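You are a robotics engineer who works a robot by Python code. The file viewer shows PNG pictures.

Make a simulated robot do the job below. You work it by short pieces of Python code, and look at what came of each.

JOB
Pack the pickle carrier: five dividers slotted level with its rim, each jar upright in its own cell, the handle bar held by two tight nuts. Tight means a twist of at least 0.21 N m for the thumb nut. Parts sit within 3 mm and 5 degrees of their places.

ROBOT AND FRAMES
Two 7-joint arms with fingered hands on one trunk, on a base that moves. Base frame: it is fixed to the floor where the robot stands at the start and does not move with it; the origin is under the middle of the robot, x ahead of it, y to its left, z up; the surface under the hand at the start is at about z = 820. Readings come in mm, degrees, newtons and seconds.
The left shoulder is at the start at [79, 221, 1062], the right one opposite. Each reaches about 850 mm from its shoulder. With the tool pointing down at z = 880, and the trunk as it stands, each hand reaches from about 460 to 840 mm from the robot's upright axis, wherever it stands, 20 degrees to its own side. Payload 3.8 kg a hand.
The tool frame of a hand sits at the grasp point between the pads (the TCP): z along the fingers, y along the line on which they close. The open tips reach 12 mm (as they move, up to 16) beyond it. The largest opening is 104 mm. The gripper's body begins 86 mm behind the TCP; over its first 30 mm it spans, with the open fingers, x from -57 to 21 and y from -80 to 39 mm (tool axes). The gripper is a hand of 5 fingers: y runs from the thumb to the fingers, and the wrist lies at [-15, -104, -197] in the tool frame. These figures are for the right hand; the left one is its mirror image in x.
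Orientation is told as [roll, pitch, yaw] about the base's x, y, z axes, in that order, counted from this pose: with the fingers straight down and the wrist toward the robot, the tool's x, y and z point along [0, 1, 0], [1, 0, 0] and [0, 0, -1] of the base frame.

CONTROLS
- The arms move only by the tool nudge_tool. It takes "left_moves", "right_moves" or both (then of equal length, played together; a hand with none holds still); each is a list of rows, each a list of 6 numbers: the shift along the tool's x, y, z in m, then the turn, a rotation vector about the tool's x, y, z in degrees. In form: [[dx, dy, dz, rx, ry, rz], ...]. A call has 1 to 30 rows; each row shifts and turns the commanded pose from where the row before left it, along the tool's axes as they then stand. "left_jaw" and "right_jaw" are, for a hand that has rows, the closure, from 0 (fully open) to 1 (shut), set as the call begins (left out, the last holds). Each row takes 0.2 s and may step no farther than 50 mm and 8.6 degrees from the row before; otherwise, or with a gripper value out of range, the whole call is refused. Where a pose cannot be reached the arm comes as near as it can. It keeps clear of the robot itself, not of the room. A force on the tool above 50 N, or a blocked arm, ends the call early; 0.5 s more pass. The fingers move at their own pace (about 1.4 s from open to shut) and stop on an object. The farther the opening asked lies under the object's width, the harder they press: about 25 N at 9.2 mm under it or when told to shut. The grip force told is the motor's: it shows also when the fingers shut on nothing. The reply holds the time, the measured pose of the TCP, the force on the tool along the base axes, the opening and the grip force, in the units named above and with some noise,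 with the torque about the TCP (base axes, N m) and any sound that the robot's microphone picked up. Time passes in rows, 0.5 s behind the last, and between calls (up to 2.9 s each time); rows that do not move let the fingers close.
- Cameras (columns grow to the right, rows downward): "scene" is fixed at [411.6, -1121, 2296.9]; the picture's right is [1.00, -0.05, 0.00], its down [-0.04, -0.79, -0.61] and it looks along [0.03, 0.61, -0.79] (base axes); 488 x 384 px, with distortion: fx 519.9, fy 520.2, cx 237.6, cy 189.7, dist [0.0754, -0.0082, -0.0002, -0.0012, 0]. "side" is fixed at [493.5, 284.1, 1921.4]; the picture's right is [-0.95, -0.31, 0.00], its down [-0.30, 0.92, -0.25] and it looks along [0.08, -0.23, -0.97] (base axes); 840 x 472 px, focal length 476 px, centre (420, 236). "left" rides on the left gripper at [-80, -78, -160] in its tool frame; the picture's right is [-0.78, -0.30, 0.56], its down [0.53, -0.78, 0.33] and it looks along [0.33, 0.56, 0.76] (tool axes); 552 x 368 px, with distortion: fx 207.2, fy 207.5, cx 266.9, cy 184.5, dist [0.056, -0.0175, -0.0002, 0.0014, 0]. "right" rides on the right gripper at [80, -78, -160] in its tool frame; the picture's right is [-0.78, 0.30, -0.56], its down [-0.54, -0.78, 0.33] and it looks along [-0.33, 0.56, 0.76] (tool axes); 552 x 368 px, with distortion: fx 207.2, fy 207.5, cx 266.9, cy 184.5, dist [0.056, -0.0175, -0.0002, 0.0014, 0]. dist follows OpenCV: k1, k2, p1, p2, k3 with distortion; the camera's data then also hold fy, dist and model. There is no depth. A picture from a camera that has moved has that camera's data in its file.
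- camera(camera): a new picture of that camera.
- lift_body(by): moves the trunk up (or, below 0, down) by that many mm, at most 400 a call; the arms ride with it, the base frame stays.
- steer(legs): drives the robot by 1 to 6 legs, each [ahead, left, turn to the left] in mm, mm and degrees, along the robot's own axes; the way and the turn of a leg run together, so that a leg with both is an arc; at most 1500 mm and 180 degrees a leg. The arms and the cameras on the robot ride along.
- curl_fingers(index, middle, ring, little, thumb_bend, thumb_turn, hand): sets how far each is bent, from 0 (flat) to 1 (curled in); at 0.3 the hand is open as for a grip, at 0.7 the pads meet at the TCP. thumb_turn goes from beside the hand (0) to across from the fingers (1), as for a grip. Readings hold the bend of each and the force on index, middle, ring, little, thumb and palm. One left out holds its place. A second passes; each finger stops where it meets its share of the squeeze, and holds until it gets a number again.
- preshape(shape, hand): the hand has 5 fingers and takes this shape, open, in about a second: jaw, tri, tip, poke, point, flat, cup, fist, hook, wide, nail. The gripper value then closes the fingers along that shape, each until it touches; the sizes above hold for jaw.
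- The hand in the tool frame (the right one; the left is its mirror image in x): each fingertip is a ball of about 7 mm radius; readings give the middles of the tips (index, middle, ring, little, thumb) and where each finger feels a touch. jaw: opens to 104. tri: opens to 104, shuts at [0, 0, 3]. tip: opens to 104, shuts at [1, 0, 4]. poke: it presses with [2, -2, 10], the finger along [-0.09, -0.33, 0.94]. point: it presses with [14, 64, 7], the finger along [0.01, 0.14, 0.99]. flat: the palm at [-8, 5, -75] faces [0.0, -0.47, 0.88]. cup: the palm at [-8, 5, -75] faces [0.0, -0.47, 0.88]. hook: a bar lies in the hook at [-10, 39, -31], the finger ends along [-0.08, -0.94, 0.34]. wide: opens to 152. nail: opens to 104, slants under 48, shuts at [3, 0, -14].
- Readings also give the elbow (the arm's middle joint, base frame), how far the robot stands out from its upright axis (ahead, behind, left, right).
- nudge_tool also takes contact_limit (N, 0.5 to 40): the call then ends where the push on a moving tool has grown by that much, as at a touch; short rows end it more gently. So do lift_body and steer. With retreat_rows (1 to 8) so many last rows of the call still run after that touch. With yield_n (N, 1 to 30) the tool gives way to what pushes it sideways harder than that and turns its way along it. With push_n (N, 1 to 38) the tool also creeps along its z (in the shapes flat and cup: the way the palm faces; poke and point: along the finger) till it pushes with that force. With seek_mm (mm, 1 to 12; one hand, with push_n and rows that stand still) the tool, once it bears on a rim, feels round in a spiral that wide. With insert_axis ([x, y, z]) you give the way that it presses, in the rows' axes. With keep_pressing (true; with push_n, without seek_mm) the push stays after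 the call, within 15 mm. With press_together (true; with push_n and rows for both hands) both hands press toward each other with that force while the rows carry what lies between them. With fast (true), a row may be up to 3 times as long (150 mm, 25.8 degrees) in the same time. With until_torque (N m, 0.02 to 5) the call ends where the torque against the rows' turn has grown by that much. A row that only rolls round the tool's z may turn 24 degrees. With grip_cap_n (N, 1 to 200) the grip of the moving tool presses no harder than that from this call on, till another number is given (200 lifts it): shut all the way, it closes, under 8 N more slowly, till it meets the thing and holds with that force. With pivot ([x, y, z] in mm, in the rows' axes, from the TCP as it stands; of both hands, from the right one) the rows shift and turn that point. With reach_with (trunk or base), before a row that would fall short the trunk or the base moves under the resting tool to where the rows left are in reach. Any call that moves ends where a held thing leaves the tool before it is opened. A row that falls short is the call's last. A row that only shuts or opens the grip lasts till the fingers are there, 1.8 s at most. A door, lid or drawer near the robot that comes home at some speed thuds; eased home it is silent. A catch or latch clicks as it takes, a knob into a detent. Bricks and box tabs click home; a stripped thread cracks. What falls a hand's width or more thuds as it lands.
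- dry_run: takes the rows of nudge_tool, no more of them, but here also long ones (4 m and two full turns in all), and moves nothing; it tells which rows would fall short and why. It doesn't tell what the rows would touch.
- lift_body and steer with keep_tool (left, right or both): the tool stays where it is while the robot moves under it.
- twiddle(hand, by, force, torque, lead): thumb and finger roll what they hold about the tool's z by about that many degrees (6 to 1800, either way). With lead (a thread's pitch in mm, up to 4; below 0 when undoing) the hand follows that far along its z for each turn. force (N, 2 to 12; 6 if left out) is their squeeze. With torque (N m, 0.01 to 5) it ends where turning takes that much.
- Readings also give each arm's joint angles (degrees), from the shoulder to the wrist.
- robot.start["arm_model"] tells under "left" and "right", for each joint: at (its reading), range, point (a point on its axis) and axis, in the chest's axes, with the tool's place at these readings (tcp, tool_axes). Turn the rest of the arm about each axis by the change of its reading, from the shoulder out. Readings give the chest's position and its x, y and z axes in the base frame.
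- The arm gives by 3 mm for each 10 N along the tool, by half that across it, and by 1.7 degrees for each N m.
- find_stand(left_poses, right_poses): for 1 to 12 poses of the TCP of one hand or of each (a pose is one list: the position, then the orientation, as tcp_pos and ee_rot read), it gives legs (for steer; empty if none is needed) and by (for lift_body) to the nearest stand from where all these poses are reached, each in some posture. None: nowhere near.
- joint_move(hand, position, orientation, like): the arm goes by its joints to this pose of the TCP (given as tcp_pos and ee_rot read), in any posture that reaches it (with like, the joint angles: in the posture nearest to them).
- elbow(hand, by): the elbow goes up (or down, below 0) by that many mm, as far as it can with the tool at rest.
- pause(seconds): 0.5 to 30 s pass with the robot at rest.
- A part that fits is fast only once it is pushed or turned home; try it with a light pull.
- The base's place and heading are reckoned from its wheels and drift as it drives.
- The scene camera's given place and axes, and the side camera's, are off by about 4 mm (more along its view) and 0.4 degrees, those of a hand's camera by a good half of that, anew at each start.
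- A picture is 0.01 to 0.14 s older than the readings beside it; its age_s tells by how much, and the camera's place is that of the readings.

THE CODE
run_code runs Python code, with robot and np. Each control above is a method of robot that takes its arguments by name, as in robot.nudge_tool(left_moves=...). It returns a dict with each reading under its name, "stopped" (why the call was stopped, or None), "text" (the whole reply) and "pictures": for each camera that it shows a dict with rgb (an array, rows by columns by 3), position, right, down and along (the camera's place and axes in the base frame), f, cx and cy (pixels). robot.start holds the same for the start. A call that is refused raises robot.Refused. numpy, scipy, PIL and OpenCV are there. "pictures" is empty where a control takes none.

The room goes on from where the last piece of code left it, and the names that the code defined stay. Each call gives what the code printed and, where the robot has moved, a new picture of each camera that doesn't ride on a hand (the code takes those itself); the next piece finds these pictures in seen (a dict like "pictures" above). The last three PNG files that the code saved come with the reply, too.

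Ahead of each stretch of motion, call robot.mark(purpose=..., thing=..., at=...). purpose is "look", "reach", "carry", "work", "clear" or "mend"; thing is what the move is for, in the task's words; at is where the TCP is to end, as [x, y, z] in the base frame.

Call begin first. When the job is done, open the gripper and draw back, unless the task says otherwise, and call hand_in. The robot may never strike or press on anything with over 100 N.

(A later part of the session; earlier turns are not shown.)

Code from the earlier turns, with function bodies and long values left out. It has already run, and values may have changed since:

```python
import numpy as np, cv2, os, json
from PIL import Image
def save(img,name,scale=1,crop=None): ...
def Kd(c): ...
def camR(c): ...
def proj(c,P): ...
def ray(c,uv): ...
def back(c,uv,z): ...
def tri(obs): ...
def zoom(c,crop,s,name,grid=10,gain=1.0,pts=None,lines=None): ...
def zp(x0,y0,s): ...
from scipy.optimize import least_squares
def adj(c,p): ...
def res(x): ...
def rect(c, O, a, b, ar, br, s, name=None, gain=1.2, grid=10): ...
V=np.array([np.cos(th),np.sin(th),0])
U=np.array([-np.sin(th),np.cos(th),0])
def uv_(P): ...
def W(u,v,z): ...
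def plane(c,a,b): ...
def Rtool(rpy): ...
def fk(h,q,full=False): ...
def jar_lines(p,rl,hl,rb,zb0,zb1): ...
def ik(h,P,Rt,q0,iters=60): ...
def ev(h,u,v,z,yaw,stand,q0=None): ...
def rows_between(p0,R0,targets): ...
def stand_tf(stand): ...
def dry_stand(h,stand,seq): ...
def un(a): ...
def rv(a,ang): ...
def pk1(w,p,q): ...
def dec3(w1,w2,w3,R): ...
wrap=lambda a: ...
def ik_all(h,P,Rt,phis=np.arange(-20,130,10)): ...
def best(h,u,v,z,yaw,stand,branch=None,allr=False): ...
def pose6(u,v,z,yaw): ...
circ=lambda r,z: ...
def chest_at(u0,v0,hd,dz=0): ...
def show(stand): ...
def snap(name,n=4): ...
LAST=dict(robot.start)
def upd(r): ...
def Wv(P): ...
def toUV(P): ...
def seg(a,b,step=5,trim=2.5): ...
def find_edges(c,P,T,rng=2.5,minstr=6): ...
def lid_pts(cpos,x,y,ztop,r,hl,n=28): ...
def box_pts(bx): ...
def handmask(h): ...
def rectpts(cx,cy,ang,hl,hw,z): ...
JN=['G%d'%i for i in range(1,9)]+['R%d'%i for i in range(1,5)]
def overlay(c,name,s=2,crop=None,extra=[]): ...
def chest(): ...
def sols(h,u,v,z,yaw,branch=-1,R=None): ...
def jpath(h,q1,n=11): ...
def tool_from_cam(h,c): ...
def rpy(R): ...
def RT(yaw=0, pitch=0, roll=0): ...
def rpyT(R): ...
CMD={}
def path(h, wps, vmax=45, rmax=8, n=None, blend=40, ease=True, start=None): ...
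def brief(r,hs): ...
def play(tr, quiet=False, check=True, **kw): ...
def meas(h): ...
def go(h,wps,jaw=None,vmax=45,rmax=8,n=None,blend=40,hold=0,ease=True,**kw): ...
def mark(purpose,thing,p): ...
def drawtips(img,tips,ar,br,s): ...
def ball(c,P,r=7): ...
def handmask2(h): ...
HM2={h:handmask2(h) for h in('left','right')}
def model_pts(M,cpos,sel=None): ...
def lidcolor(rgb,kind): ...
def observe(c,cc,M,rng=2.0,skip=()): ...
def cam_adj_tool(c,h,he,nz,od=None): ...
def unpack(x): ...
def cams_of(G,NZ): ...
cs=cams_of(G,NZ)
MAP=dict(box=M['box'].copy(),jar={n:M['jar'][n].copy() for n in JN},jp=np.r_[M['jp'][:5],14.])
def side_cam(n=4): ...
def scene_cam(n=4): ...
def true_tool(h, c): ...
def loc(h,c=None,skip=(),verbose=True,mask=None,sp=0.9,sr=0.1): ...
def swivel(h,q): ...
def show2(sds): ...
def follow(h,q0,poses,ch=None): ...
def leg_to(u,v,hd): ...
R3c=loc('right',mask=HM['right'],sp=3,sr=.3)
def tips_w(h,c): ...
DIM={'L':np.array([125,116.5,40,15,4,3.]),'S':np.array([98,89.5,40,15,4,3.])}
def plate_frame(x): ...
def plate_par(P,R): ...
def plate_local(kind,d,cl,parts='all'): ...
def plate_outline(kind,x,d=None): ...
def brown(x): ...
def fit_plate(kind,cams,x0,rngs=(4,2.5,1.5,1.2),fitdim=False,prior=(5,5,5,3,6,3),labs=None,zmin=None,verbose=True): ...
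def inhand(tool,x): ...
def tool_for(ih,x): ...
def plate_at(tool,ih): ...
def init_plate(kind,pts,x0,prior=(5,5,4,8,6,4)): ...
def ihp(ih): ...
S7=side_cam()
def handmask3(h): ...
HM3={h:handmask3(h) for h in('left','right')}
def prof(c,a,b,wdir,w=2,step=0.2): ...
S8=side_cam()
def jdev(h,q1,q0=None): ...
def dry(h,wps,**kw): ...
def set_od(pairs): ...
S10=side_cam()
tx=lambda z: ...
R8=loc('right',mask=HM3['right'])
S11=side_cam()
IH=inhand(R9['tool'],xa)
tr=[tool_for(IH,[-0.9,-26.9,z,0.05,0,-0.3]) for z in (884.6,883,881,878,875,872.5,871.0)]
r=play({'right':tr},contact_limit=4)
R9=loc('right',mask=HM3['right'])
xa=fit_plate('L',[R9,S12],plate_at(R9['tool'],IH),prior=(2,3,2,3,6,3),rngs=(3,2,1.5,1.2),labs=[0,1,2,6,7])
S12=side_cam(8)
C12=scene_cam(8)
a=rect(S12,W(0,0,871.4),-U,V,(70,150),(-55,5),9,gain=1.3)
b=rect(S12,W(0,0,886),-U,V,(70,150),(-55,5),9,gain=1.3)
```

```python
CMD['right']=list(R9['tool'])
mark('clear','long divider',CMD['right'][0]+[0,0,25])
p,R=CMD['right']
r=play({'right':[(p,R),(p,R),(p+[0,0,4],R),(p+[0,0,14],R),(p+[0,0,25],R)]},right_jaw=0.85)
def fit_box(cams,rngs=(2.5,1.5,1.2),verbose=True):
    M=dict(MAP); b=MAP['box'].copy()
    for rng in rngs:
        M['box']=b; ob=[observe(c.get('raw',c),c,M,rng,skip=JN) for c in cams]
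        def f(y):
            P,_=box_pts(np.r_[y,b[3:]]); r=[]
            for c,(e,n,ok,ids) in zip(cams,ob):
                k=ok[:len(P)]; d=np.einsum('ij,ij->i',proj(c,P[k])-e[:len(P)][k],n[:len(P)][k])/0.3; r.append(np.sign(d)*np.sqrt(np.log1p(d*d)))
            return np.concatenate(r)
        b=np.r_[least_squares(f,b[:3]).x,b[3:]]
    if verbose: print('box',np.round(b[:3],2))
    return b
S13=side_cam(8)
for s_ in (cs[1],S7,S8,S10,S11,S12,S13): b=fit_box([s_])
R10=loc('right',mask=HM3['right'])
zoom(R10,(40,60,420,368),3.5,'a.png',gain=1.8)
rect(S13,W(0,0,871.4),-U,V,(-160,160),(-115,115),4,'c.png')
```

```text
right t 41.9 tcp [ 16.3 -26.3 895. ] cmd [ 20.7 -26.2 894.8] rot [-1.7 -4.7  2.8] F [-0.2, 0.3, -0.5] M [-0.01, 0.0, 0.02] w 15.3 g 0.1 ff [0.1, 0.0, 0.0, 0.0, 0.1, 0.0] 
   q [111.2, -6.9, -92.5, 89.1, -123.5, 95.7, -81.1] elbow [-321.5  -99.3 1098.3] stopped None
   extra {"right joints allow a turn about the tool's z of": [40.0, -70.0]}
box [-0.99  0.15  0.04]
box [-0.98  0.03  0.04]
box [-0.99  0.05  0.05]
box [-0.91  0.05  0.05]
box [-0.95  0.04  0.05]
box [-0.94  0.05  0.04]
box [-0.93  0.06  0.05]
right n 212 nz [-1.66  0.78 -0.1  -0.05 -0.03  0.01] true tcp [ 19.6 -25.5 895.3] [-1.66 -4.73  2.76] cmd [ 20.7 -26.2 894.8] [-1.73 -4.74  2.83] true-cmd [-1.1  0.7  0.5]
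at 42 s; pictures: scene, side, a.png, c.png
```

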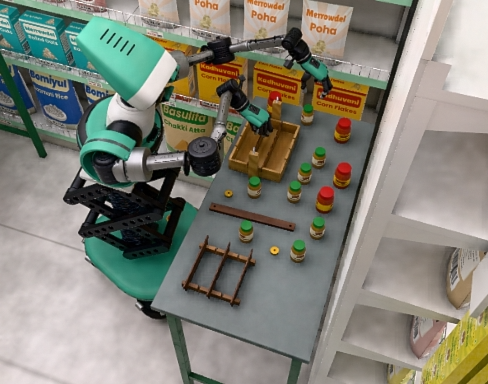

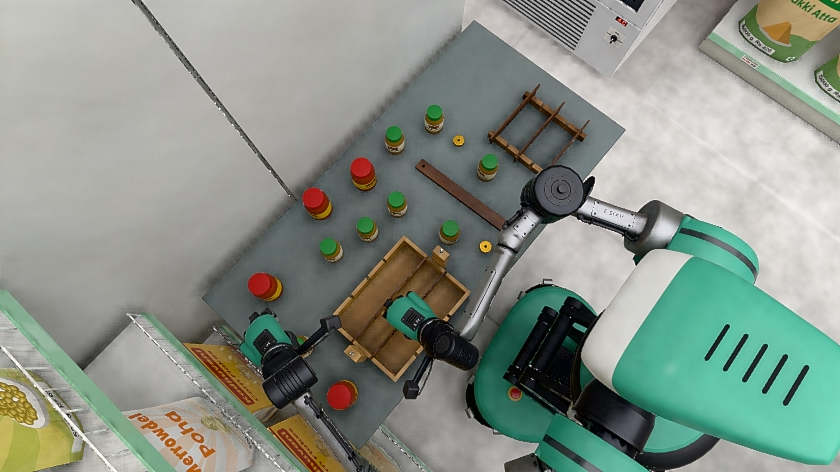

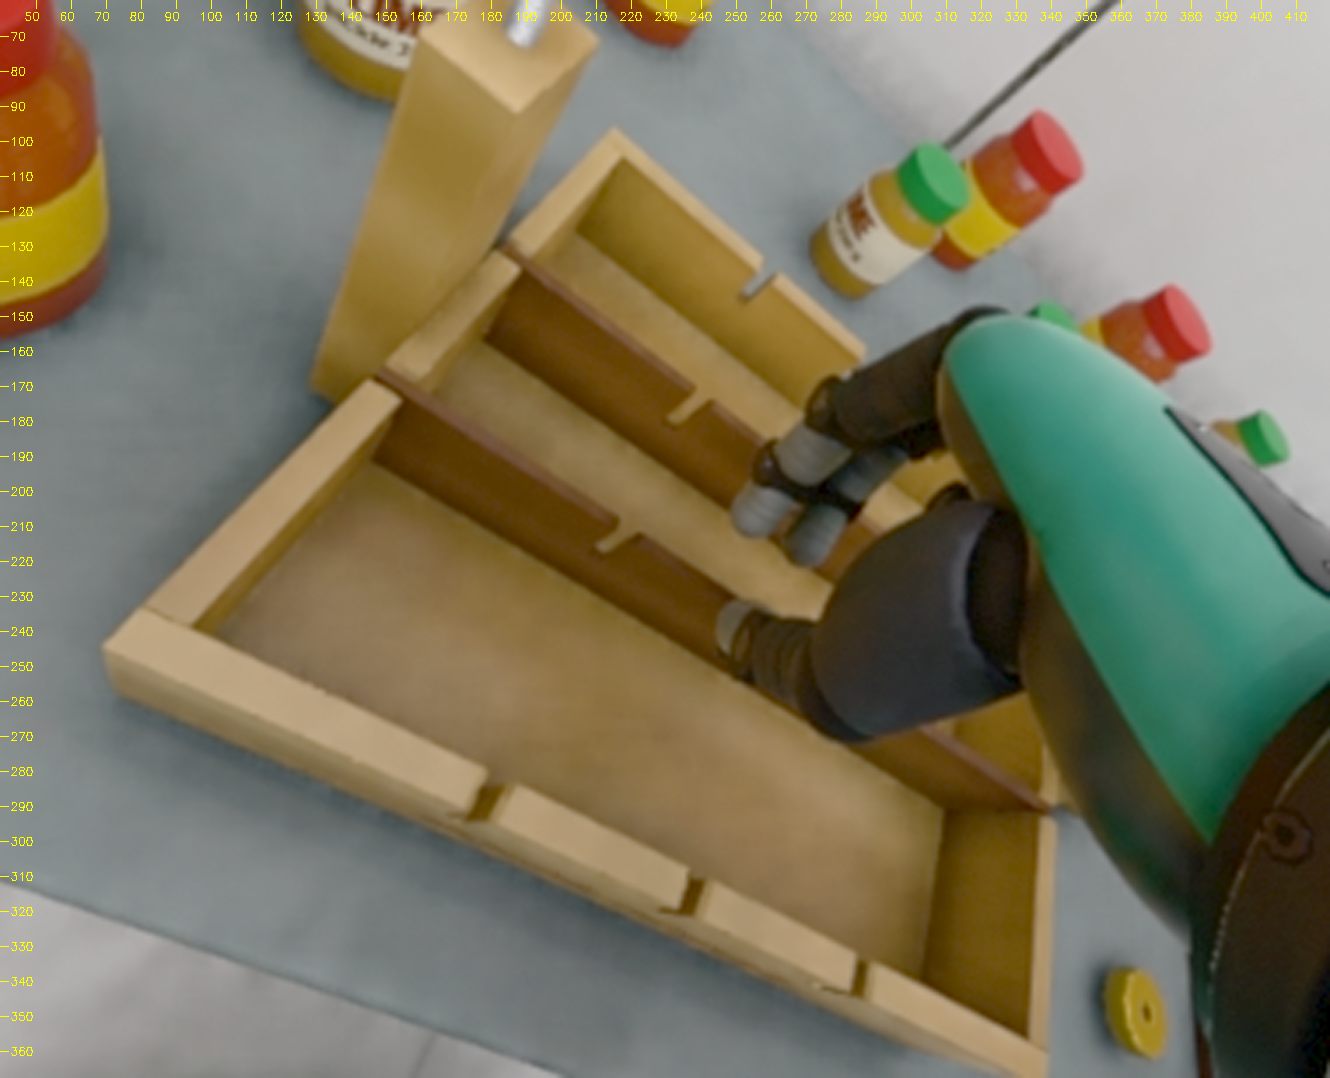

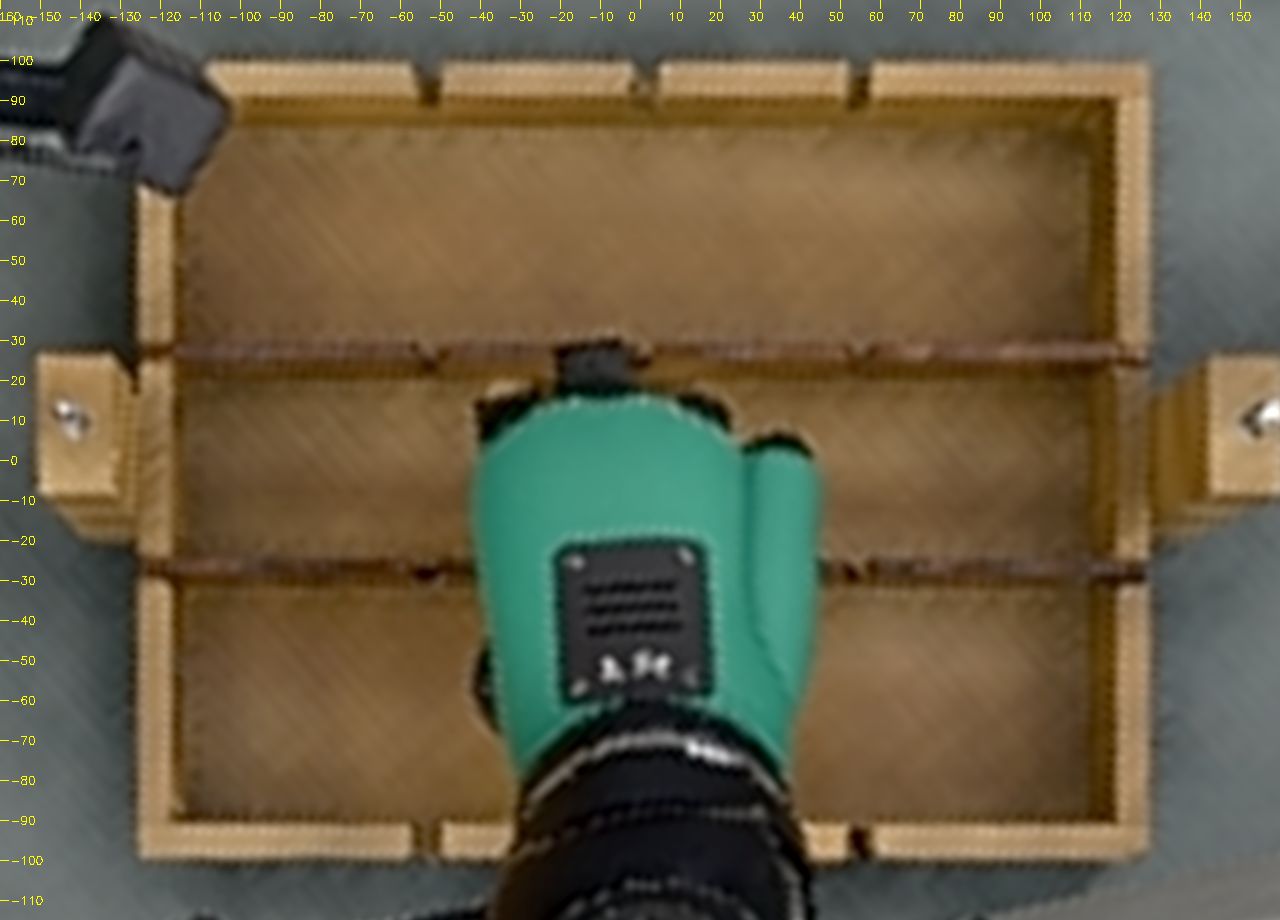

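```python
tests=[('S3','right',-547,-51,853,0),('S3up','right',-547,-51,915,0),('S2','right',-547,25,853,0),('S1','right',-547,101,853,0),('insS','right',54,0,865,90),('insS','right',54,0,930,90),('insS','right',0,0,865,90),('insS','right',-54,0,865,90),('over','right',-135,120,960,60),('over','right',-135,0,1030,60)]
show2([(-218,-480,7.6,d) for d in (0,60,100,140,180)])
S13=side_cam(8); C13=scene_cam(8)
XS={}
for n,v in(('S1',101.5),('S2',25.3),('S3',-51)):
    XS[n]=fit_plate('S',[cs[5],cs[7],R3c,S13,C13],[-547.5,v,860.5,0,0,0],prior=(2,2,0.5,1,1,0.3),rngs=(1.5,1.2),labs=[0,1,6])
ims=[rect(c,W(0,0,860.5),-U,V,(420,680),(-80,130),2.6,gain=1.5) for c in (S13,R3c)]
Image.fromarray(np.hstack(ims)).save('a.png')
```

```text
[(-218, -480, 7.6, 0), (-218, -480, 7.6, 60), (-218, -480, 7.6, 100), (-218, -480, 7.6, 140), (-218, -480, 7.6, 180)]
S3      right [-547, -51, 853, 0]    | d255 m    1 | d278 m    5 | d301 m   10 | d329 m   16 | d350 m   21
S3up    right [-547, -51, 915, 0]    | d260 m    2 | d268 m    3 | d283 m    6 | d303 m   11 | d319 m   14
S2      right [-547, 25, 853, 0]     | d322 m   15 | d344 m   20 | d365 m   24 | d391 m   30 | d409 m   35
S1      right [-547, 101, 853, 0]    | d392 m   31 | d414 m   36 | d434 m   41 | d457 m   47 | d473 m   51
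insS    right [54, 0, 865, 90]       | d539 m   24 | d556 m   21 | d572 m   19 | d591 m   15 | d602 m   11
insS    right [54, 0, 930, 90]       | d543 m   23 | d552 m   22 | d563 m   20 | d578 m   18 | d585 m   16
insS    right [0, 0, 865, 90]        | d503 m   35 | d521 m   33 | d538 m   31 | d557 m   28 | d570 m   25
insS    right [-54, 0, 865, 90]      | d470 m   45 | d489 m   43 | d507 m   41 | d528 m   38 | d540 m   37
over    right [-135, 120, 960, 60]   | d501 m   52 | d509 m   51 | d519 m   49 | d533 m   47 | d539 m   46
over    right [-135, 0, 1030, 60]    | d418 m   37 | d412 m   35 | d415 m   36 | d422 m   38 | d422 m   38
plate [-548.7   102.68  859.29   -0.25    0.01   -0.11] sd [0.41 0.12 0.44 0.09 1.   0.22] [(18, 0.21), (10, 0.12), (14, 0.13), (24, 0.16), (37, 0.7)]
plate [-548.32   25.56  860.13   -0.05   -0.05   -0.32] sd [0.37 0.04 0.43 0.04 1.   0.22] [(31, 0.09), (40, 0.14), (81, 0.2), (41, 0.95), (38, 0.84)]
plate [-546.67  -49.49  860.31    1.09   -0.1     0.2 ] sd [0.48 0.15 0.44 0.12 1.   0.29] [(3, 0.26), (3, 0.09), (26, 0.49), (42, 0.17)]
at 42 s; pictures: a.png
```

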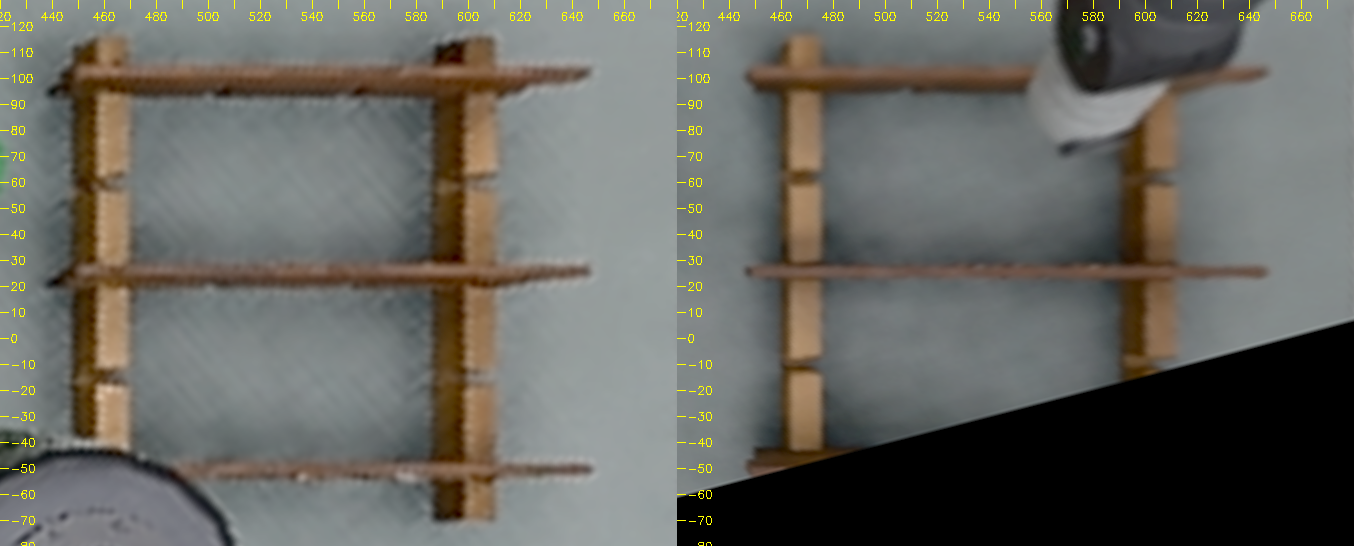

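```python
mark('reach','short divider in the rack',W(-548,102,851))
r=upd(robot.lift_body(by=120,keep_tool='left')); brief(r,['left','right'])
print(r['chest position'],r['chest axes'],r['stands out'],r['trunk travel left (down, up)'])
for tg in [(-548,102,900,0),(-548,25,900,0),(-548,-51,900,0)]:
    for s_ in sols('right',*tg)[1::2]: print(tg,s_,jdev('right',s_[1]))
    print('unflipped',sols('right',*tg,branch=1)[::2])
```

```text
left t 44.5 tcp [188.5 122.6 987.5] cmd [190. 120. 990.] rot [0.2 0.  0. ] F [0.5, -0.1, -1.2] M [0.01, -0.01, 0.01] w 52.3 g 0.0 ff [0.2, 0.0, 0.0, 0.0, 0.0, 0.0] 
   q [69.7, 48.9, -51.5, 75.5, 61.5, -66.8, 11.6] elbow [ 234.3 -302.1 1121.7] stopped None
right t 44.5 tcp [  17.6  -26.4 1015.1] cmd [ 20.7 -26.2 894.8] rot [-1.6 -5.1  2.9] F [-0.9, 0.7, 0.3] M [-0.03, -0.01, 0.01] w 15.3 g 0.0 ff [0.0, 0.0, 0.0, 0.0, 0.1, 0.0] 
   q [111.9, -9.0, -103.9, 81.9, -113.5, 82.2, -80.9] elbow [-320.7 -151.4 1268.8] stopped None
[42.5, 181.4, 1198.1] [[0.9621, -0.2565, -0.0922], [0.2576, 0.9662, -0.0001], [0.0892, -0.0236, 0.9957]] [718.0, 356.0, 500.0, 317.0] [-271.0, 185.0]
(-548, 102, 900, 0) (-10, [30, 4, 28, 100, 5, -89, -20], 26.0, [-447, -268, 941]) (505, 'vmax', 255, 'zmin', 901, 'zmax', 1507)
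(-548, 102, 900, 0) (10, [23, 19, 17, 100, 19, -86, -6], 29.0, [-519, -290, 944]) (428, 'vmax', 261, 'zmin', 895, 'zmax', 1421)
(-548, 102, 900, 0) (30, [20, 35, 7, 100, 31, -80, 7], 35.1, [-588, -306, 972]) (366, 'vmax', 262, 'zmin', 903, 'zmax', 1348)
(-548, 102, 900, 0) (50, [19, 51, -5, 100, 42, -71, 19], 43.7, [-644, -312, 1021]) (307, 'vmax', 255, 'zmin', 896, 'zmax', 1270)
(-548, 102, 900, 0) (70, [27, 67, -24, 100, 51, -61, 30], 43.9, [-682, -309, 1086]) (259, 'vmax', 243, 'zmin', 897, 'zmax', 1201)
(-548, 102, 900, 0) (90, [67, 78, -74, 100, 59, -49, 40], 43.9, [-697, -296, 1159]) (222, 'vmax', 228, 'zmin', 898, 'zmax', 1134)
(-548, 102, 900, 0) (110, [128, 72, -145, 100, 65, -36, 50], 2.3, [-686, -276, 1232]) (206, 'vmax', 221, 'zmin', 901, 'zmax', 1084)
(-548, 102, 900, 0) (120, [-42, 115, 20, 100, 68, -29, 56], 23.6, [-672, -263, 1264]) (116, 'vmax', 172, 'zmin', 903, 'zmax', 1046)
unflipped [(40, [19, 43, 1, 100, -144, 76, -167], 5.4, [-618, -310, 994]), (60, [22, 59, -13, 100, -134, 66, -155], 16.9, [-666, -312, 1052]), (80, [40, 73, -41, 100, -125, 55, -145], 27.4, [-693, -303, 1123]), (100, [105, 77, -117, 100, -118, 43, -135], 30.2, [-695, -287, 1196]), (110, [-52, 108, 35, 100, -115, 36, -130], 13.6, [-686, -276, 1232])]
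(-548, 25, 900, 0) (-10, [19, 0, 32, 117, 8, -95, -22], 20.2, [-433, -322, 916]) (506, 'vmax', 207, 'zmin', 900, 'zmax', 1513)
(-548, 25, 900, 0) (10, [10, 16, 24, 117, 21, -91, -7], 24.2, [-513, -352, 920]) (425, 'vmax', 215, 'zmin', 897, 'zmax', 1433)
(-548, 25, 900, 0) (30, [3, 32, 18, 117, 32, -84, 8], 26.5, [-591, -373, 952]) (358, 'vmax', 215, 'zmin', 895, 'zmax', 1357)
(-548, 25, 900, 0) (50, [-3, 50, 13, 117, 41, -74, 21], 26.5, [-655, -382, 1008]) (299, 'vmax', 209, 'zmin', 899, 'zmax', 1283)
(-548, 25, 900, 0) (70, [-9, 67, 9, 117, 48, -63, 33], 26.5, [-699, -378, 1082]) (249, 'vmax', 197, 'zmin', 898, 'zmax', 1214)
(-548, 25, 900, 0) (90, [-26, 85, 17, 117, 53, -50, 46], 26.5, [-718, -362, 1164]) (200, 'vmax', 179, 'zmin', 903, 'zmax', 1148)
(-548, 25, 900, 0) (110, [-9, 103, -9, 117, 55, -37, 59], 26.5, [-708, -334, 1245]) (157, 'vmax', 151, 'zmin', 904, 'zmax', 1085)
unflipped [(40, [0, 41, 15, 117, -143, 79, -165], 6.5, [-625, -379, 977]), (60, [-6, 58, 11, 117, -135, 69, -153], 19.2, [-680, -382, 1043]), (80, [-14, 76, 9, 117, -129, 57, -141], 26.5, [-712, -371, 1123]), (100, [6, 94, -20, 117, -125, 44, -128], 26.5, [-716, -349, 1206]), (120, [-14, 112, -9, 117, -126, 30, -112], 26.5, [-693, -318, 1282])]
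(-548, -51, 900, 0) (-10, [9, -6, 37, 132, 12, -99, -26], 11.8, [-414, -376, 904]) (520, 'vmax', 165, 'zmin', 901, 'zmax', 1526)
(-548, -51, 900, 0) (10, [-2, 10, 31, 132, 24, -93, -9], 11.8, [-498, -417, 909]) (437, 'vmax', 172, 'zmin', 900, 'zmax', 1449)
(-548, -51, 900, 0) (30, [-12, 27, 28, 132, 33, -85, 6], 11.8, [-580, -446, 943]) (362, 'vmax', 172, 'zmin', 900, 'zmax', 1374)
(-548, -51, 900, 0) (50, [-23, 44, 28, 132, 41, -75, 20], 11.8, [-650, -459, 1004]) (298, 'vmax', 166, 'zmin', 898, 'zmax', 1302)
(-548, -51, 900, 0) (70, [-39, 60, 35, 132, 46, -63, 33], 11.8, [-699, -454, 1083]) (248, 'vmax', 155, 'zmin', 900, 'zmax', 1236)
(-548, -51, 900, 0) (80, [-53, 67, 44, 132, 48, -56, 40], 11.8, [-715, -446, 1126]) (224, 'vmax', 145, 'zmin', 897, 'zmax', 1203)
(-548, -51, 900, 0) (90, [105, 107, -118, 132, 48, -50, 47], 11.8, [-723, -433, 1171]) (212, 'vmax', 135, 'zmin', 899, 'zmax', 1098)
(-548, -51, 900, 0) (110, [37, 108, -59, 132, 46, -37, 64], 11.8, [-717, -398, 1257]) (138, 'vmax', 88, 'zmin', 897, 'zmax', 1063)
unflipped [(0, [3, 2, 34, 132, -162, 96, 163], 1.8, [-455, -398, 902]), (40, [-17, 35, 28, 132, -142, 80, -167], 5.0, [-617, -454, 971]), (60, [-30, 52, 30, 132, -136, 69, -153], 11.8, [-677, -459, 1042]), (70, [141, 120, -145, 132, -134, 63, -147], 1.8, [-699, -454, 1083]), (80, [127, 113, -136, 132, -132, 56, -140], 11.0, [-715, -446, 1126]), (100, [70, 105, -87, 132, -132, 43, -125], 11.8, [-723, -417, 1215]), (120, [16, 114, -42, 132, -138, 31, -104], 11.8, [-703, -376, 1296])]
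at 44 s; pictures: scene, side
```

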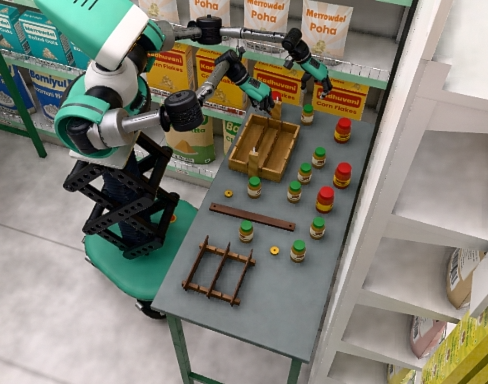

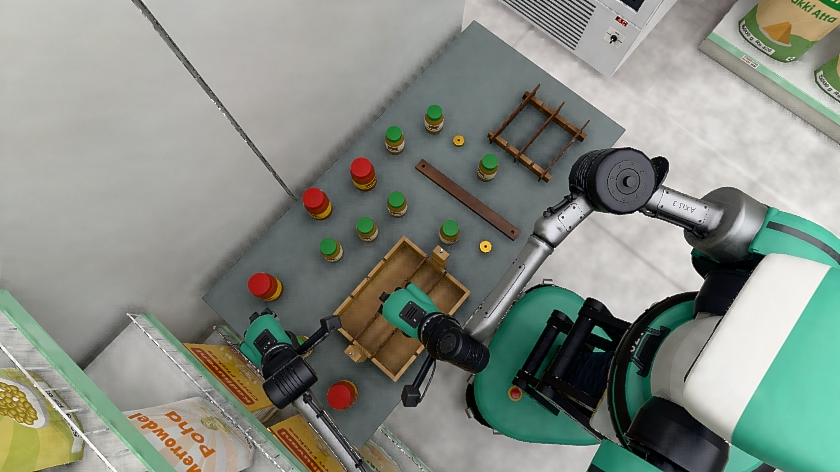

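```python
R11=loc('right',mask=HM3['right'],sp=2,sr=.2); CMD['right']=list(R11['tool'])
for A,yaw,pit in [((-330,90,1030),0,-25),((-330,90,1030),15,-35),((-380,110,1010),10,-30),((-300,100,1040),25,-40)]:
    wp=[(W(-100,20,1035),RT(yaw/3,pit/3)),(W(*A),RT(yaw,pit))]
    tr=path('right',wp,vmax=15,rmax=3); o=follow('right',LAST['right_joint angles'],tr); q=o[-1][0]
    print(A,yaw,pit,np.round(q),swivel('right',q))
    for s_ in sols('right',-548,102,905,0):
        if s_[0] in(70,80,90,100): print('    ',s_[:2],jdev('right',s_[1],q))
```

```text
right n 224 nz [-0.72  0.58 -0.73  0.02 -0.05 -0.01] true tcp [  19.6  -26.6 1015.4] [-1.47 -5.16  2.79] cmd [ 20.7 -26.2 894.8] [-1.73 -4.74  2.83] true-cmd [ -1.1  -0.4 120.6]
(-330, 90, 1030) 0 -25 [ 123.   55. -125.  125. -151.   66.  -81.] 109.3
     (70, [27, 67, -23, 100, 51, -61, 30]) (203, 'vmax', 216, 'zmin', 904, 'zmax', 1180)
     (80, [40, 74, -41, 100, 56, -55, 35]) (170, 'vmax', 208, 'zmin', 907, 'zmax', 1144)
     (90, [69, 78, -75, 100, 60, -49, 40]) (138, 'vmax', 199, 'zmin', 907, 'zmax', 1110)
     (100, [107, 77, -118, 100, 63, -43, 45]) (110, 'vmax', 190, 'zmin', 908, 'zmax', 1081)
(-330, 90, 1030) 15 -35 [  24.   54.  -23.  128. -164.   55. -133.] 57.5
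     (70, [27, 67, -23, 100, 51, -61, 30]) (196, 'vmax', 202, 'zmin', 904, 'zmax', 1187)
     (80, [40, 74, -41, 100, 56, -55, 35]) (167, 'vmax', 202, 'zmin', 907, 'zmax', 1165)
     (90, [69, 78, -75, 100, 60, -49, 40]) (156, 'vmax', 199, 'zmin', 907, 'zmax', 1144)
     (100, [107, 77, -118, 100, 63, -43, 45]) (186, 'vmax', 191, 'zmin', 908, 'zmax', 1119)
(-380, 110, 1010) 10 -30 [  89.   74.  -95.  123. -164.   48. -100.] 92.2
     (70, [27, 67, -23, 100, 51, -61, 30]) (183, 'vmax', 213, 'zmin', 904, 'zmax', 1177)
     (80, [40, 74, -41, 100, 56, -55, 35]) (162, 'vmax', 208, 'zmin', 907, 'zmax', 1145)
     (90, [69, 78, -75, 100, 60, -49, 40]) (139, 'vmax', 201, 'zmin', 907, 'zmax', 1115)
     (100, [107, 77, -118, 100, 63, -43, 45]) (115, 'vmax', 193, 'zmin', 908, 'zmax', 1086)
(-300, 100, 1040) 25 -40 [  22.   41.  -18.  124. -159.   46. -153.] 44.6
     (70, [27, 67, -23, 100, 51, -61, 30]) (199, 'vmax', 205, 'zmin', 904, 'zmax', 1200)
     (80, [40, 74, -41, 100, 56, -55, 35]) (170, 'vmax', 207, 'zmin', 907, 'zmax', 1184)
     (90, [69, 78, -75, 100, 60, -49, 40]) (156, 'vmax', 206, 'zmin', 907, 'zmax', 1172)
     (100, [107, 77, -118, 100, 63, -43, 45]) (196, 'vmax', 198, 'zmin', 908, 'zmax', 1153)
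at 44 s; pictures: none, as the robot has not moved
```

```python
r=go('right',[(W(-110,30,1035),RT(4,-10)),(W(-370,100,1015),RT(10,-27))],blend=60)
for s_ in sols('right',-548,102,905,0):
    if s_[0]>=50: print('    ',s_,jdev('right',s_[1]))
print(swivel('right',LAST['right_joint angles']))
```

```text
right t 47.1 tcp [-373.1  102.2 1013.9] cmd [-370.  100. 1015.] rot [  0.  -26.8  10.2] F [0.4, 0.1, -0.1] M [0.04, -0.01, -0.01] w 15.3 g 0.0 ff [0.0, 0.1, 0.0, 0.0, 0.0, 0.0] 
   q [114.8, 70.9, -120.5, 124.4, -158.2, 47.9, -95.5] elbow [-680.1 -259.7 1221.8] stopped None
   extra {"right joints allow a turn about the tool's z of": [310.0, -30.0]}
     (50, [20, 51, -5, 100, 42, -72, 19], 43.0, [-645, -311, 1022]) (267, 'vmax', 224, 'zmin', 902, 'zmax', 1259)
     (60, [22, 59, -13, 100, 47, -67, 25], 43.5, [-667, -311, 1054]) (226, 'vmax', 221, 'zmin', 899, 'zmax', 1218)
     (70, [27, 67, -23, 100, 51, -61, 30], 43.5, [-683, -308, 1088]) (187, 'vmax', 216, 'zmin', 903, 'zmax', 1183)
     (80, [40, 74, -41, 100, 56, -56, 35], 43.5, [-693, -303, 1124]) (162, 'vmax', 209, 'zmin', 904, 'zmax', 1150)
     (90, [69, 78, -75, 100, 60, -49, 40], 43.5, [-697, -296, 1162]) (140, 'vmax', 202, 'zmin', 906, 'zmax', 1118)
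     (100, [107, 77, -119, 100, 63, -43, 45], 28.5, [-695, -287, 1198]) (118, 'vmax', 191, 'zmin', 900, 'zmax', 1085)
     (110, [130, 72, -146, 100, 66, -36, 50], 1.0, [-687, -277, 1234]) (94, 'vmax', 181, 'zmin', 910, 'zmax', 1059)
     (110, [-50, 108, 34, 100, 66, -36, 50], 15.5, [-687, -277, 1234]) (137, 'vmax', 156, 'zmin', 910, 'zmax', 1050)
     (120, [-41, 116, 19, 100, 69, -30, 55], 25.2, [-672, -265, 1267]) (129, 'vmax', 137, 'zmin', 904, 'zmax', 1021)
99.9
at 47 s; pictures: scene, side
```

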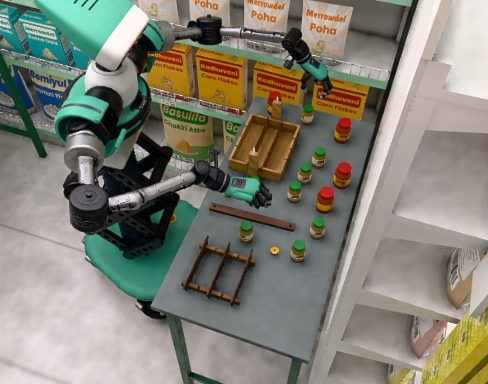

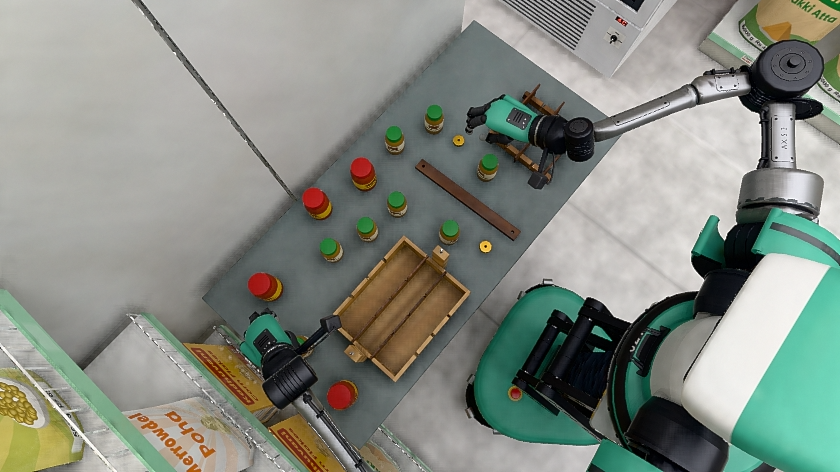

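```python
tgt=W(-548,101,905)
r=upd(robot.joint_move(hand='right',position=[float(x) for x in tgt],orientation=[0,0,-22.5],like=[69,78,-75,100,60,-49,40]))
CMD['right']=[tgt,RT()]; brief(r,['right'])
R12=loc('right',mask=HM2['right'],sp=1.5,sr=.15); t=tips_w('right',R12); print(np.round(toUV(t),1))
xs=fit_plate('S',[R12],[-547.8,102,860.5,0,0,0],prior=(2,2,0.5,1,2,0.3),rngs=(3,2,1.5,1.2))
zoom(R12,(60,100,420,368),3.6,'a.png',gain=1.8,lines=[ball(R12,t[i]) for i in(0,1,4)]+plate_outline('S',xs))
```

```text
right t 52.0 tcp [-547.8  100.6  904.5] cmd [-548.  101.  905.] rot [ 0.1  0.1 -0.2] F [0.0, 0.5, -0.1] M [0.0, 0.01, 0.02] w 15.3 g 0.0 ff [0.0, 0.0, 0.1, 0.0, 0.1, 0.0] 
   q [68.5, 78.6, -74.7, 101.0, 59.6, -49.4, 40.3] elbow [-697.3 -298.4 1165.1] stopped None
right n 38 nz [-0.09 -0.59 -0.93 -0.04 -0.01  0.03] true tcp [-546.9  101.2  904.8] [ 0.14  0.04 -0.08] cmd [-548.  101.  905.] [0. 0. 0.] true-cmd [ 1.1  0.2 -0.2]
[[-537.5  116.4  901.4]
 [-554.9  116.   902. ]
 [-571.6   94.5  959.8]
 [-583.1   94.1  966.4]
 [-546.9   85.6  901.8]]
plate [-545.19  102.98  860.66   -0.13    1.86    0.1 ] sd [0.14 0.2  0.46 0.13 0.18 0.27] [(76, 0.07)]
at 52 s; pictures: scene, side, a.png
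```

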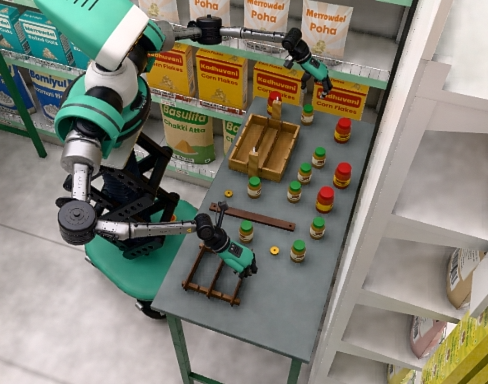

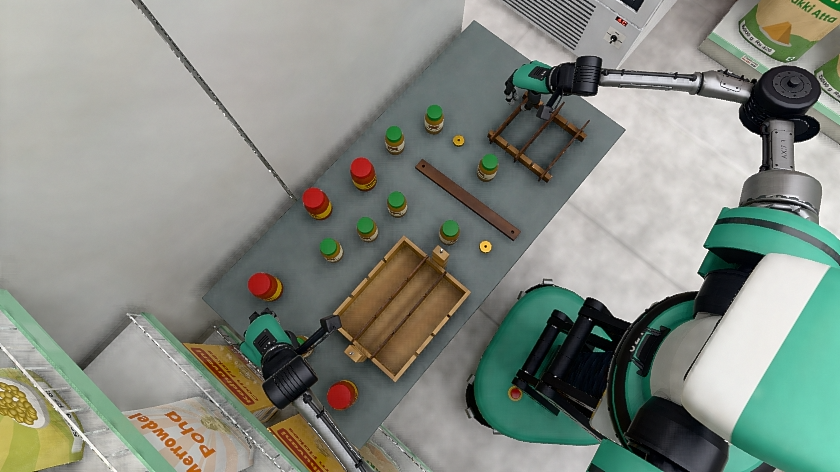

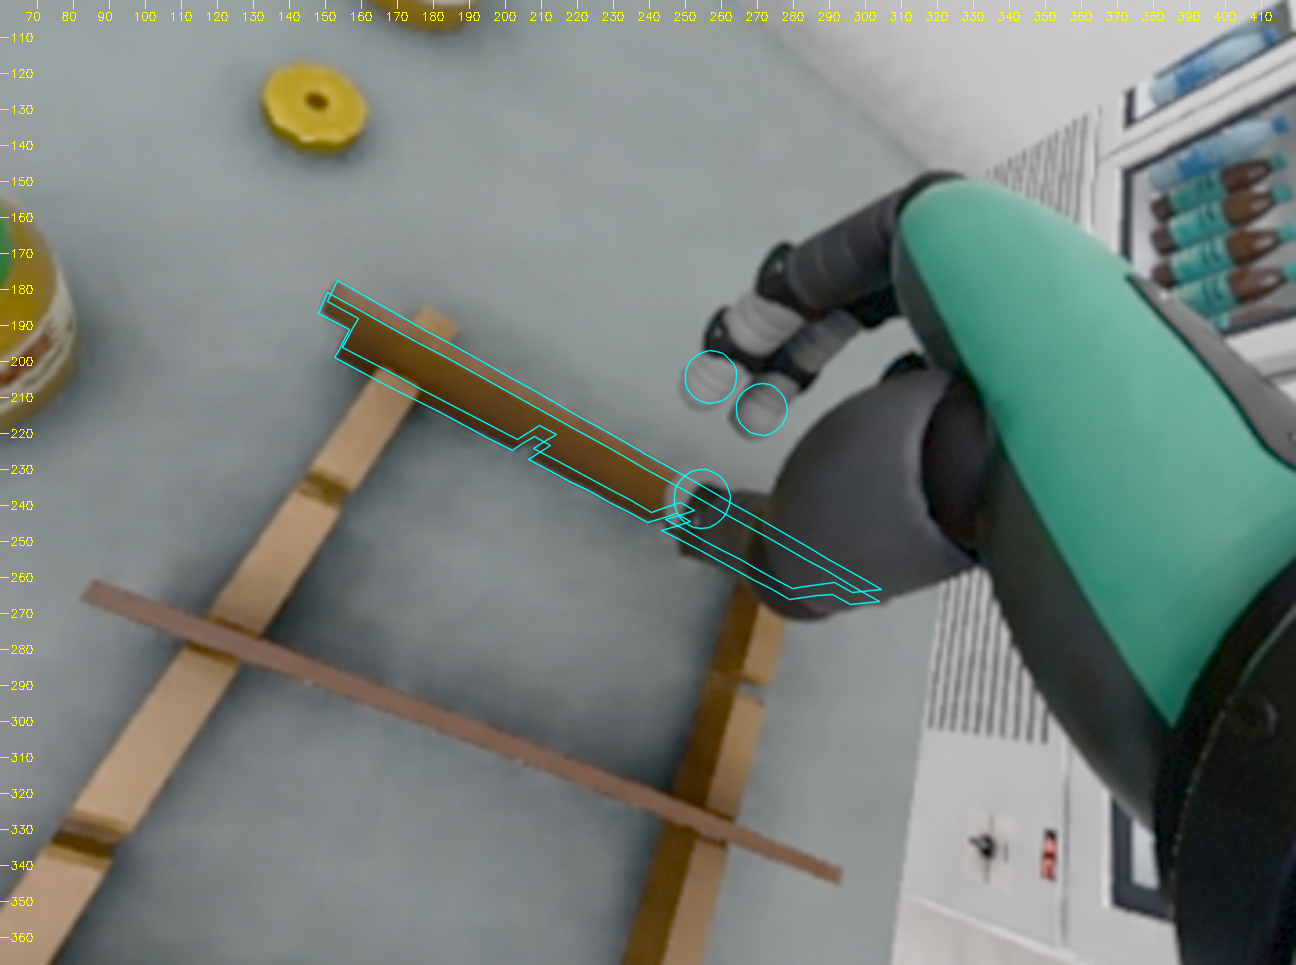

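```python
DIM['S']=np.array([98.4,90.3,39.5,16,3.9,3.0])
xs=fit_plate('S',[R12],[-546.5,102.5,860.5,0,0,0],prior=(2,2,0.5,1,2,0.3),rngs=(2,1.5,1.2))
def pick_short(c,xs,du=0):
    CMD['right']=list(c['tool']); Rg=RT(xs[3],-3); u=xs[0]+du; v=xs[1]+0.5
    mark('reach','short divider in the rack',W(u,v,851))
    r=go('right',[(W(u,v,875),Rg),(W(u,v,851),Rg)],blend=8,vmax=14,quiet=True)
    r=play({'right':[tuple(CMD['right'])]},right_jaw=1.0,grip_cap_n=10); print(r['right_fingertips'])
    c=loc('right',mask=HM3['right'])
    x=fit_plate('S',[c],np.r_[u-du,toUV(c['tool'][0])[0][1]-1,860.5,xs[3:]],prior=(2,2,0.7,1.5,3,0.5),rngs=(3,2,1.5,1.2)); ih=inhand(c['tool'],x); print(ihp(ih))
    return c,x,ih
R13,xs,IH=pick_short(R12,xs)
zoom(R13,(60,100,420,368),3.6,'a.png',gain=1.8,lines=plate_outline('S',xs))
```

```text
plate [-545.68  102.99  860.64   -0.2     2.13   -0.06] sd [0.14 0.19 0.43 0.12 0.18 0.25] [(76, 0.05)]
right t 54.7 tcp [-547.3  103.1  850.4] cmd [-545.7  103.5  851. ] rot [ 0.  -2.9 -0.1] F [0.2, -0.1, -0.3] M [0.03, -0.01, 0.01] w 0.0 g 9.9 ff [4.4, 1.6, 0.0, 0.1, 6.2, 0.1] 
   q [62.4, 76.6, -77.0, 98.7, 49.3, -40.7, 48.2] elbow [-692.3 -294.  1148.4] stopped None
   extra {'left_mean force': [0.21, 0.0, -0.15], 'right_mean force': [0.07, -0.19, 0.16], 'right_touch': [[8.7, 1.0, 4.4], [-9.4, 0.7, 2.9], None, None, [-0.3, -3.0, 3.4]], "right joints allow a turn about the tool's z of": [160.0, -20.0]}
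[[9.4, 5.6, 4.5], [-9.1, 6.8, 3.0], [-24.9, -6.8, -56.4], [-36.4, -7.7, -63.0], [0.1, -8.2, 2.5]]
right n 23 nz [-0.97 -0.45  0.14 -0.04 -0.04  0.03] true tcp [-545.2  103.3  850.4] [-0.03 -2.89 -0.22] cmd [-545.7  103.5  851. ] [-0.  -3.  -0.2] true-cmd [ 0.5 -0.2 -0.6]
plate [-545.59  103.83  861.61    0.09    4.     -0.17] sd [0.14 0.25 0.41 0.13 0.22 0.25] [(70, 0.13)]
[-0.38  1.12 11.14  0.32  6.89 -0.13]
at 55 s; pictures: scene, side, a.png
```

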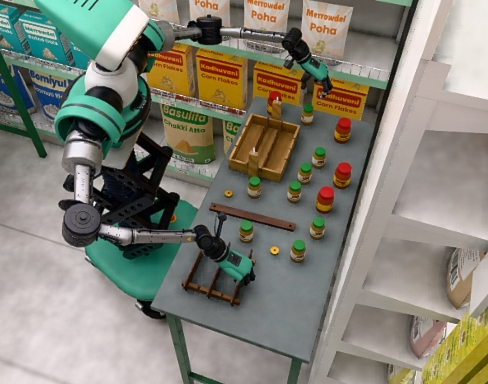

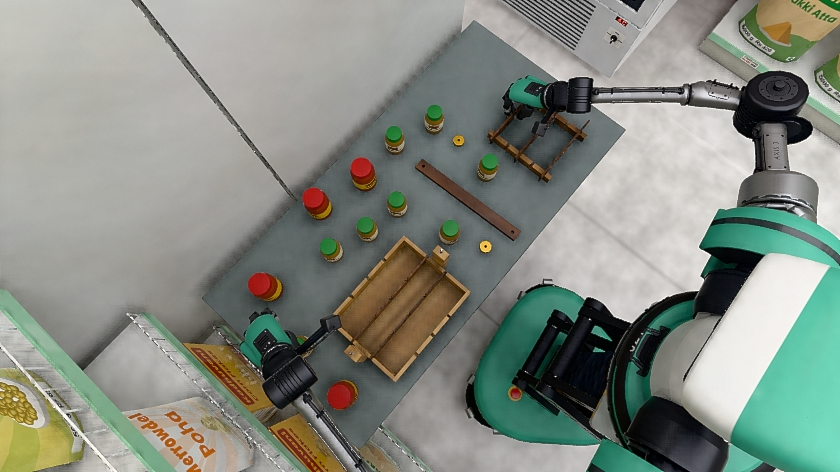

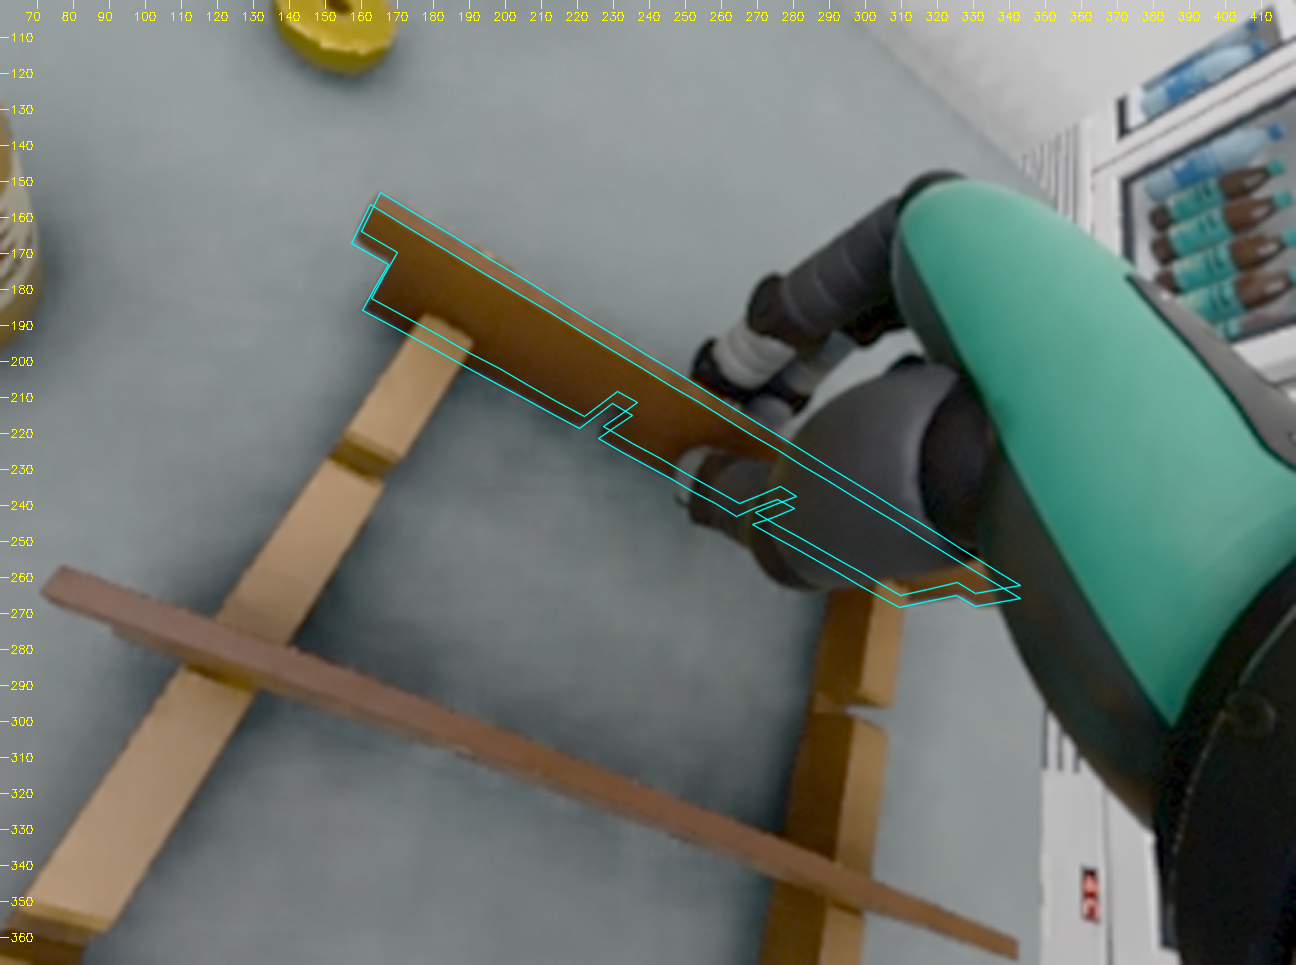

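```python
SLOT={'a':52.8,'b':-1.2,'c':-55.2}
def carry_short(c,x,ih,us,tilt=0):
    CMD['right']=list(c['tool']); p,R=CMD['right']
    mark('carry','short divider',tool_for(ih,[us,0,871.4,90,0,0])[0])
    wp=[(p+[0,0,45],R),tool_for(ih,[x[0]+30,x[1]+12,968,6,3,0]),tool_for(ih,[-165,128,968,60,1,0]),tool_for(ih,[max(us-45,-62),62,955,87,0,0]),tool_for(ih,[us,3,935,90,tilt,0]),tool_for(ih,[us,0,920,90,tilt,0])]
    t=path('right',wp,vmax=45,rmax=8,blend=[20,60,50,30,10])
    t=[(p+[0,0,7],R)]+t if len(t)<30 else t
    r=play({'right':t}); print(len(t),r['right_fingertips'])
    return look_short(ih)
def look_short(ih,rngs=(5,4,3,2,1.5,1.2),x0=None,labs=None):
    c=loc('right',mask=HM3['right']); s_=side_cam()
    x=fit_plate('S',[c,s_],plate_at(c['tool'],ih) if x0 is None else x0,prior=(3,2,2,3,6,3),rngs=rngs,labs=labs); ih=inhand(c['tool'],x); print('in hand',ihp(ih))
    zoom(c,(60,90,420,350),3.6,'a.png',gain=1.8,lines=plate_outline('S',x))
    img=rect(s_,W(0,0,x[2]),-U,V,(-160,160),(-115,115),4,None)
    for e in(-98.4,98.4):
        P,R=plate_frame(x); q=toUV(P+R[:,1]*e)[0]; cv2.drawMarker(img,(int((-q[0]+160)*4),int((115-q[1])*4)),(0,255,255),cv2.MARKER_CROSS,14,1)
    Image.fromarray(img).save('b.png')
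    return c,x,ih
R14,xs,IH=carry_short(R13,xs,IH,SLOT['a'])
```

```text
right t 59.0 tcp [ 52.   -1.7 909. ] cmd [ 53.   -0.4 908.8] rot [ 0.  -6.6 89.7] F [0.0, -0.7, -0.2] M [0.01, -0.03, 0.0] w 0.0 g 10.6 ff [5.2, 4.5, 0.1, 0.0, 9.8, 0.0] 
   q [74.0, -0.9, -75.8, 60.2, 85.4, -52.3, -31.1] elbow [-359.7 -147.6 1098.8] stopped None
   extra {'right_touch': [[9.3, 0.5, 4.3], [-8.7, 2.4, 2.4], None, None, [0.0, -2.4, 2.7]], "right joints allow a turn about the tool's z of": [110.0, -30.0]}
19 [[8.9, 5.2, 4.5], [-9.1, 6.8, 3.0], [-25.7, -4.7, -64.9], [-37.2, -6.7, -70.6], [-0.7, -8.1, 2.8]]
right n 92 nz [-0.8   1.44  0.2   0.06  0.02  0.04] true tcp [ 54.8  -2.2 909.5] [ 0.18 -6.63 89.7 ] cmd [ 53.   -0.4 908.8] [ 0.16 -6.89 89.68] true-cmd [ 1.8 -1.8  0.6]
plate [ 55.93  -1.91 918.88  94.38   0.93  -1.92] sd [0.16 0.12 0.32 0.12 0.16 0.25] [(59, 0.12), (39, 0.31)]
in hand [-0.3   2.22  9.24  4.87  7.55 -1.55]
at 59 s; pictures: scene, side, a.png, b.png
```

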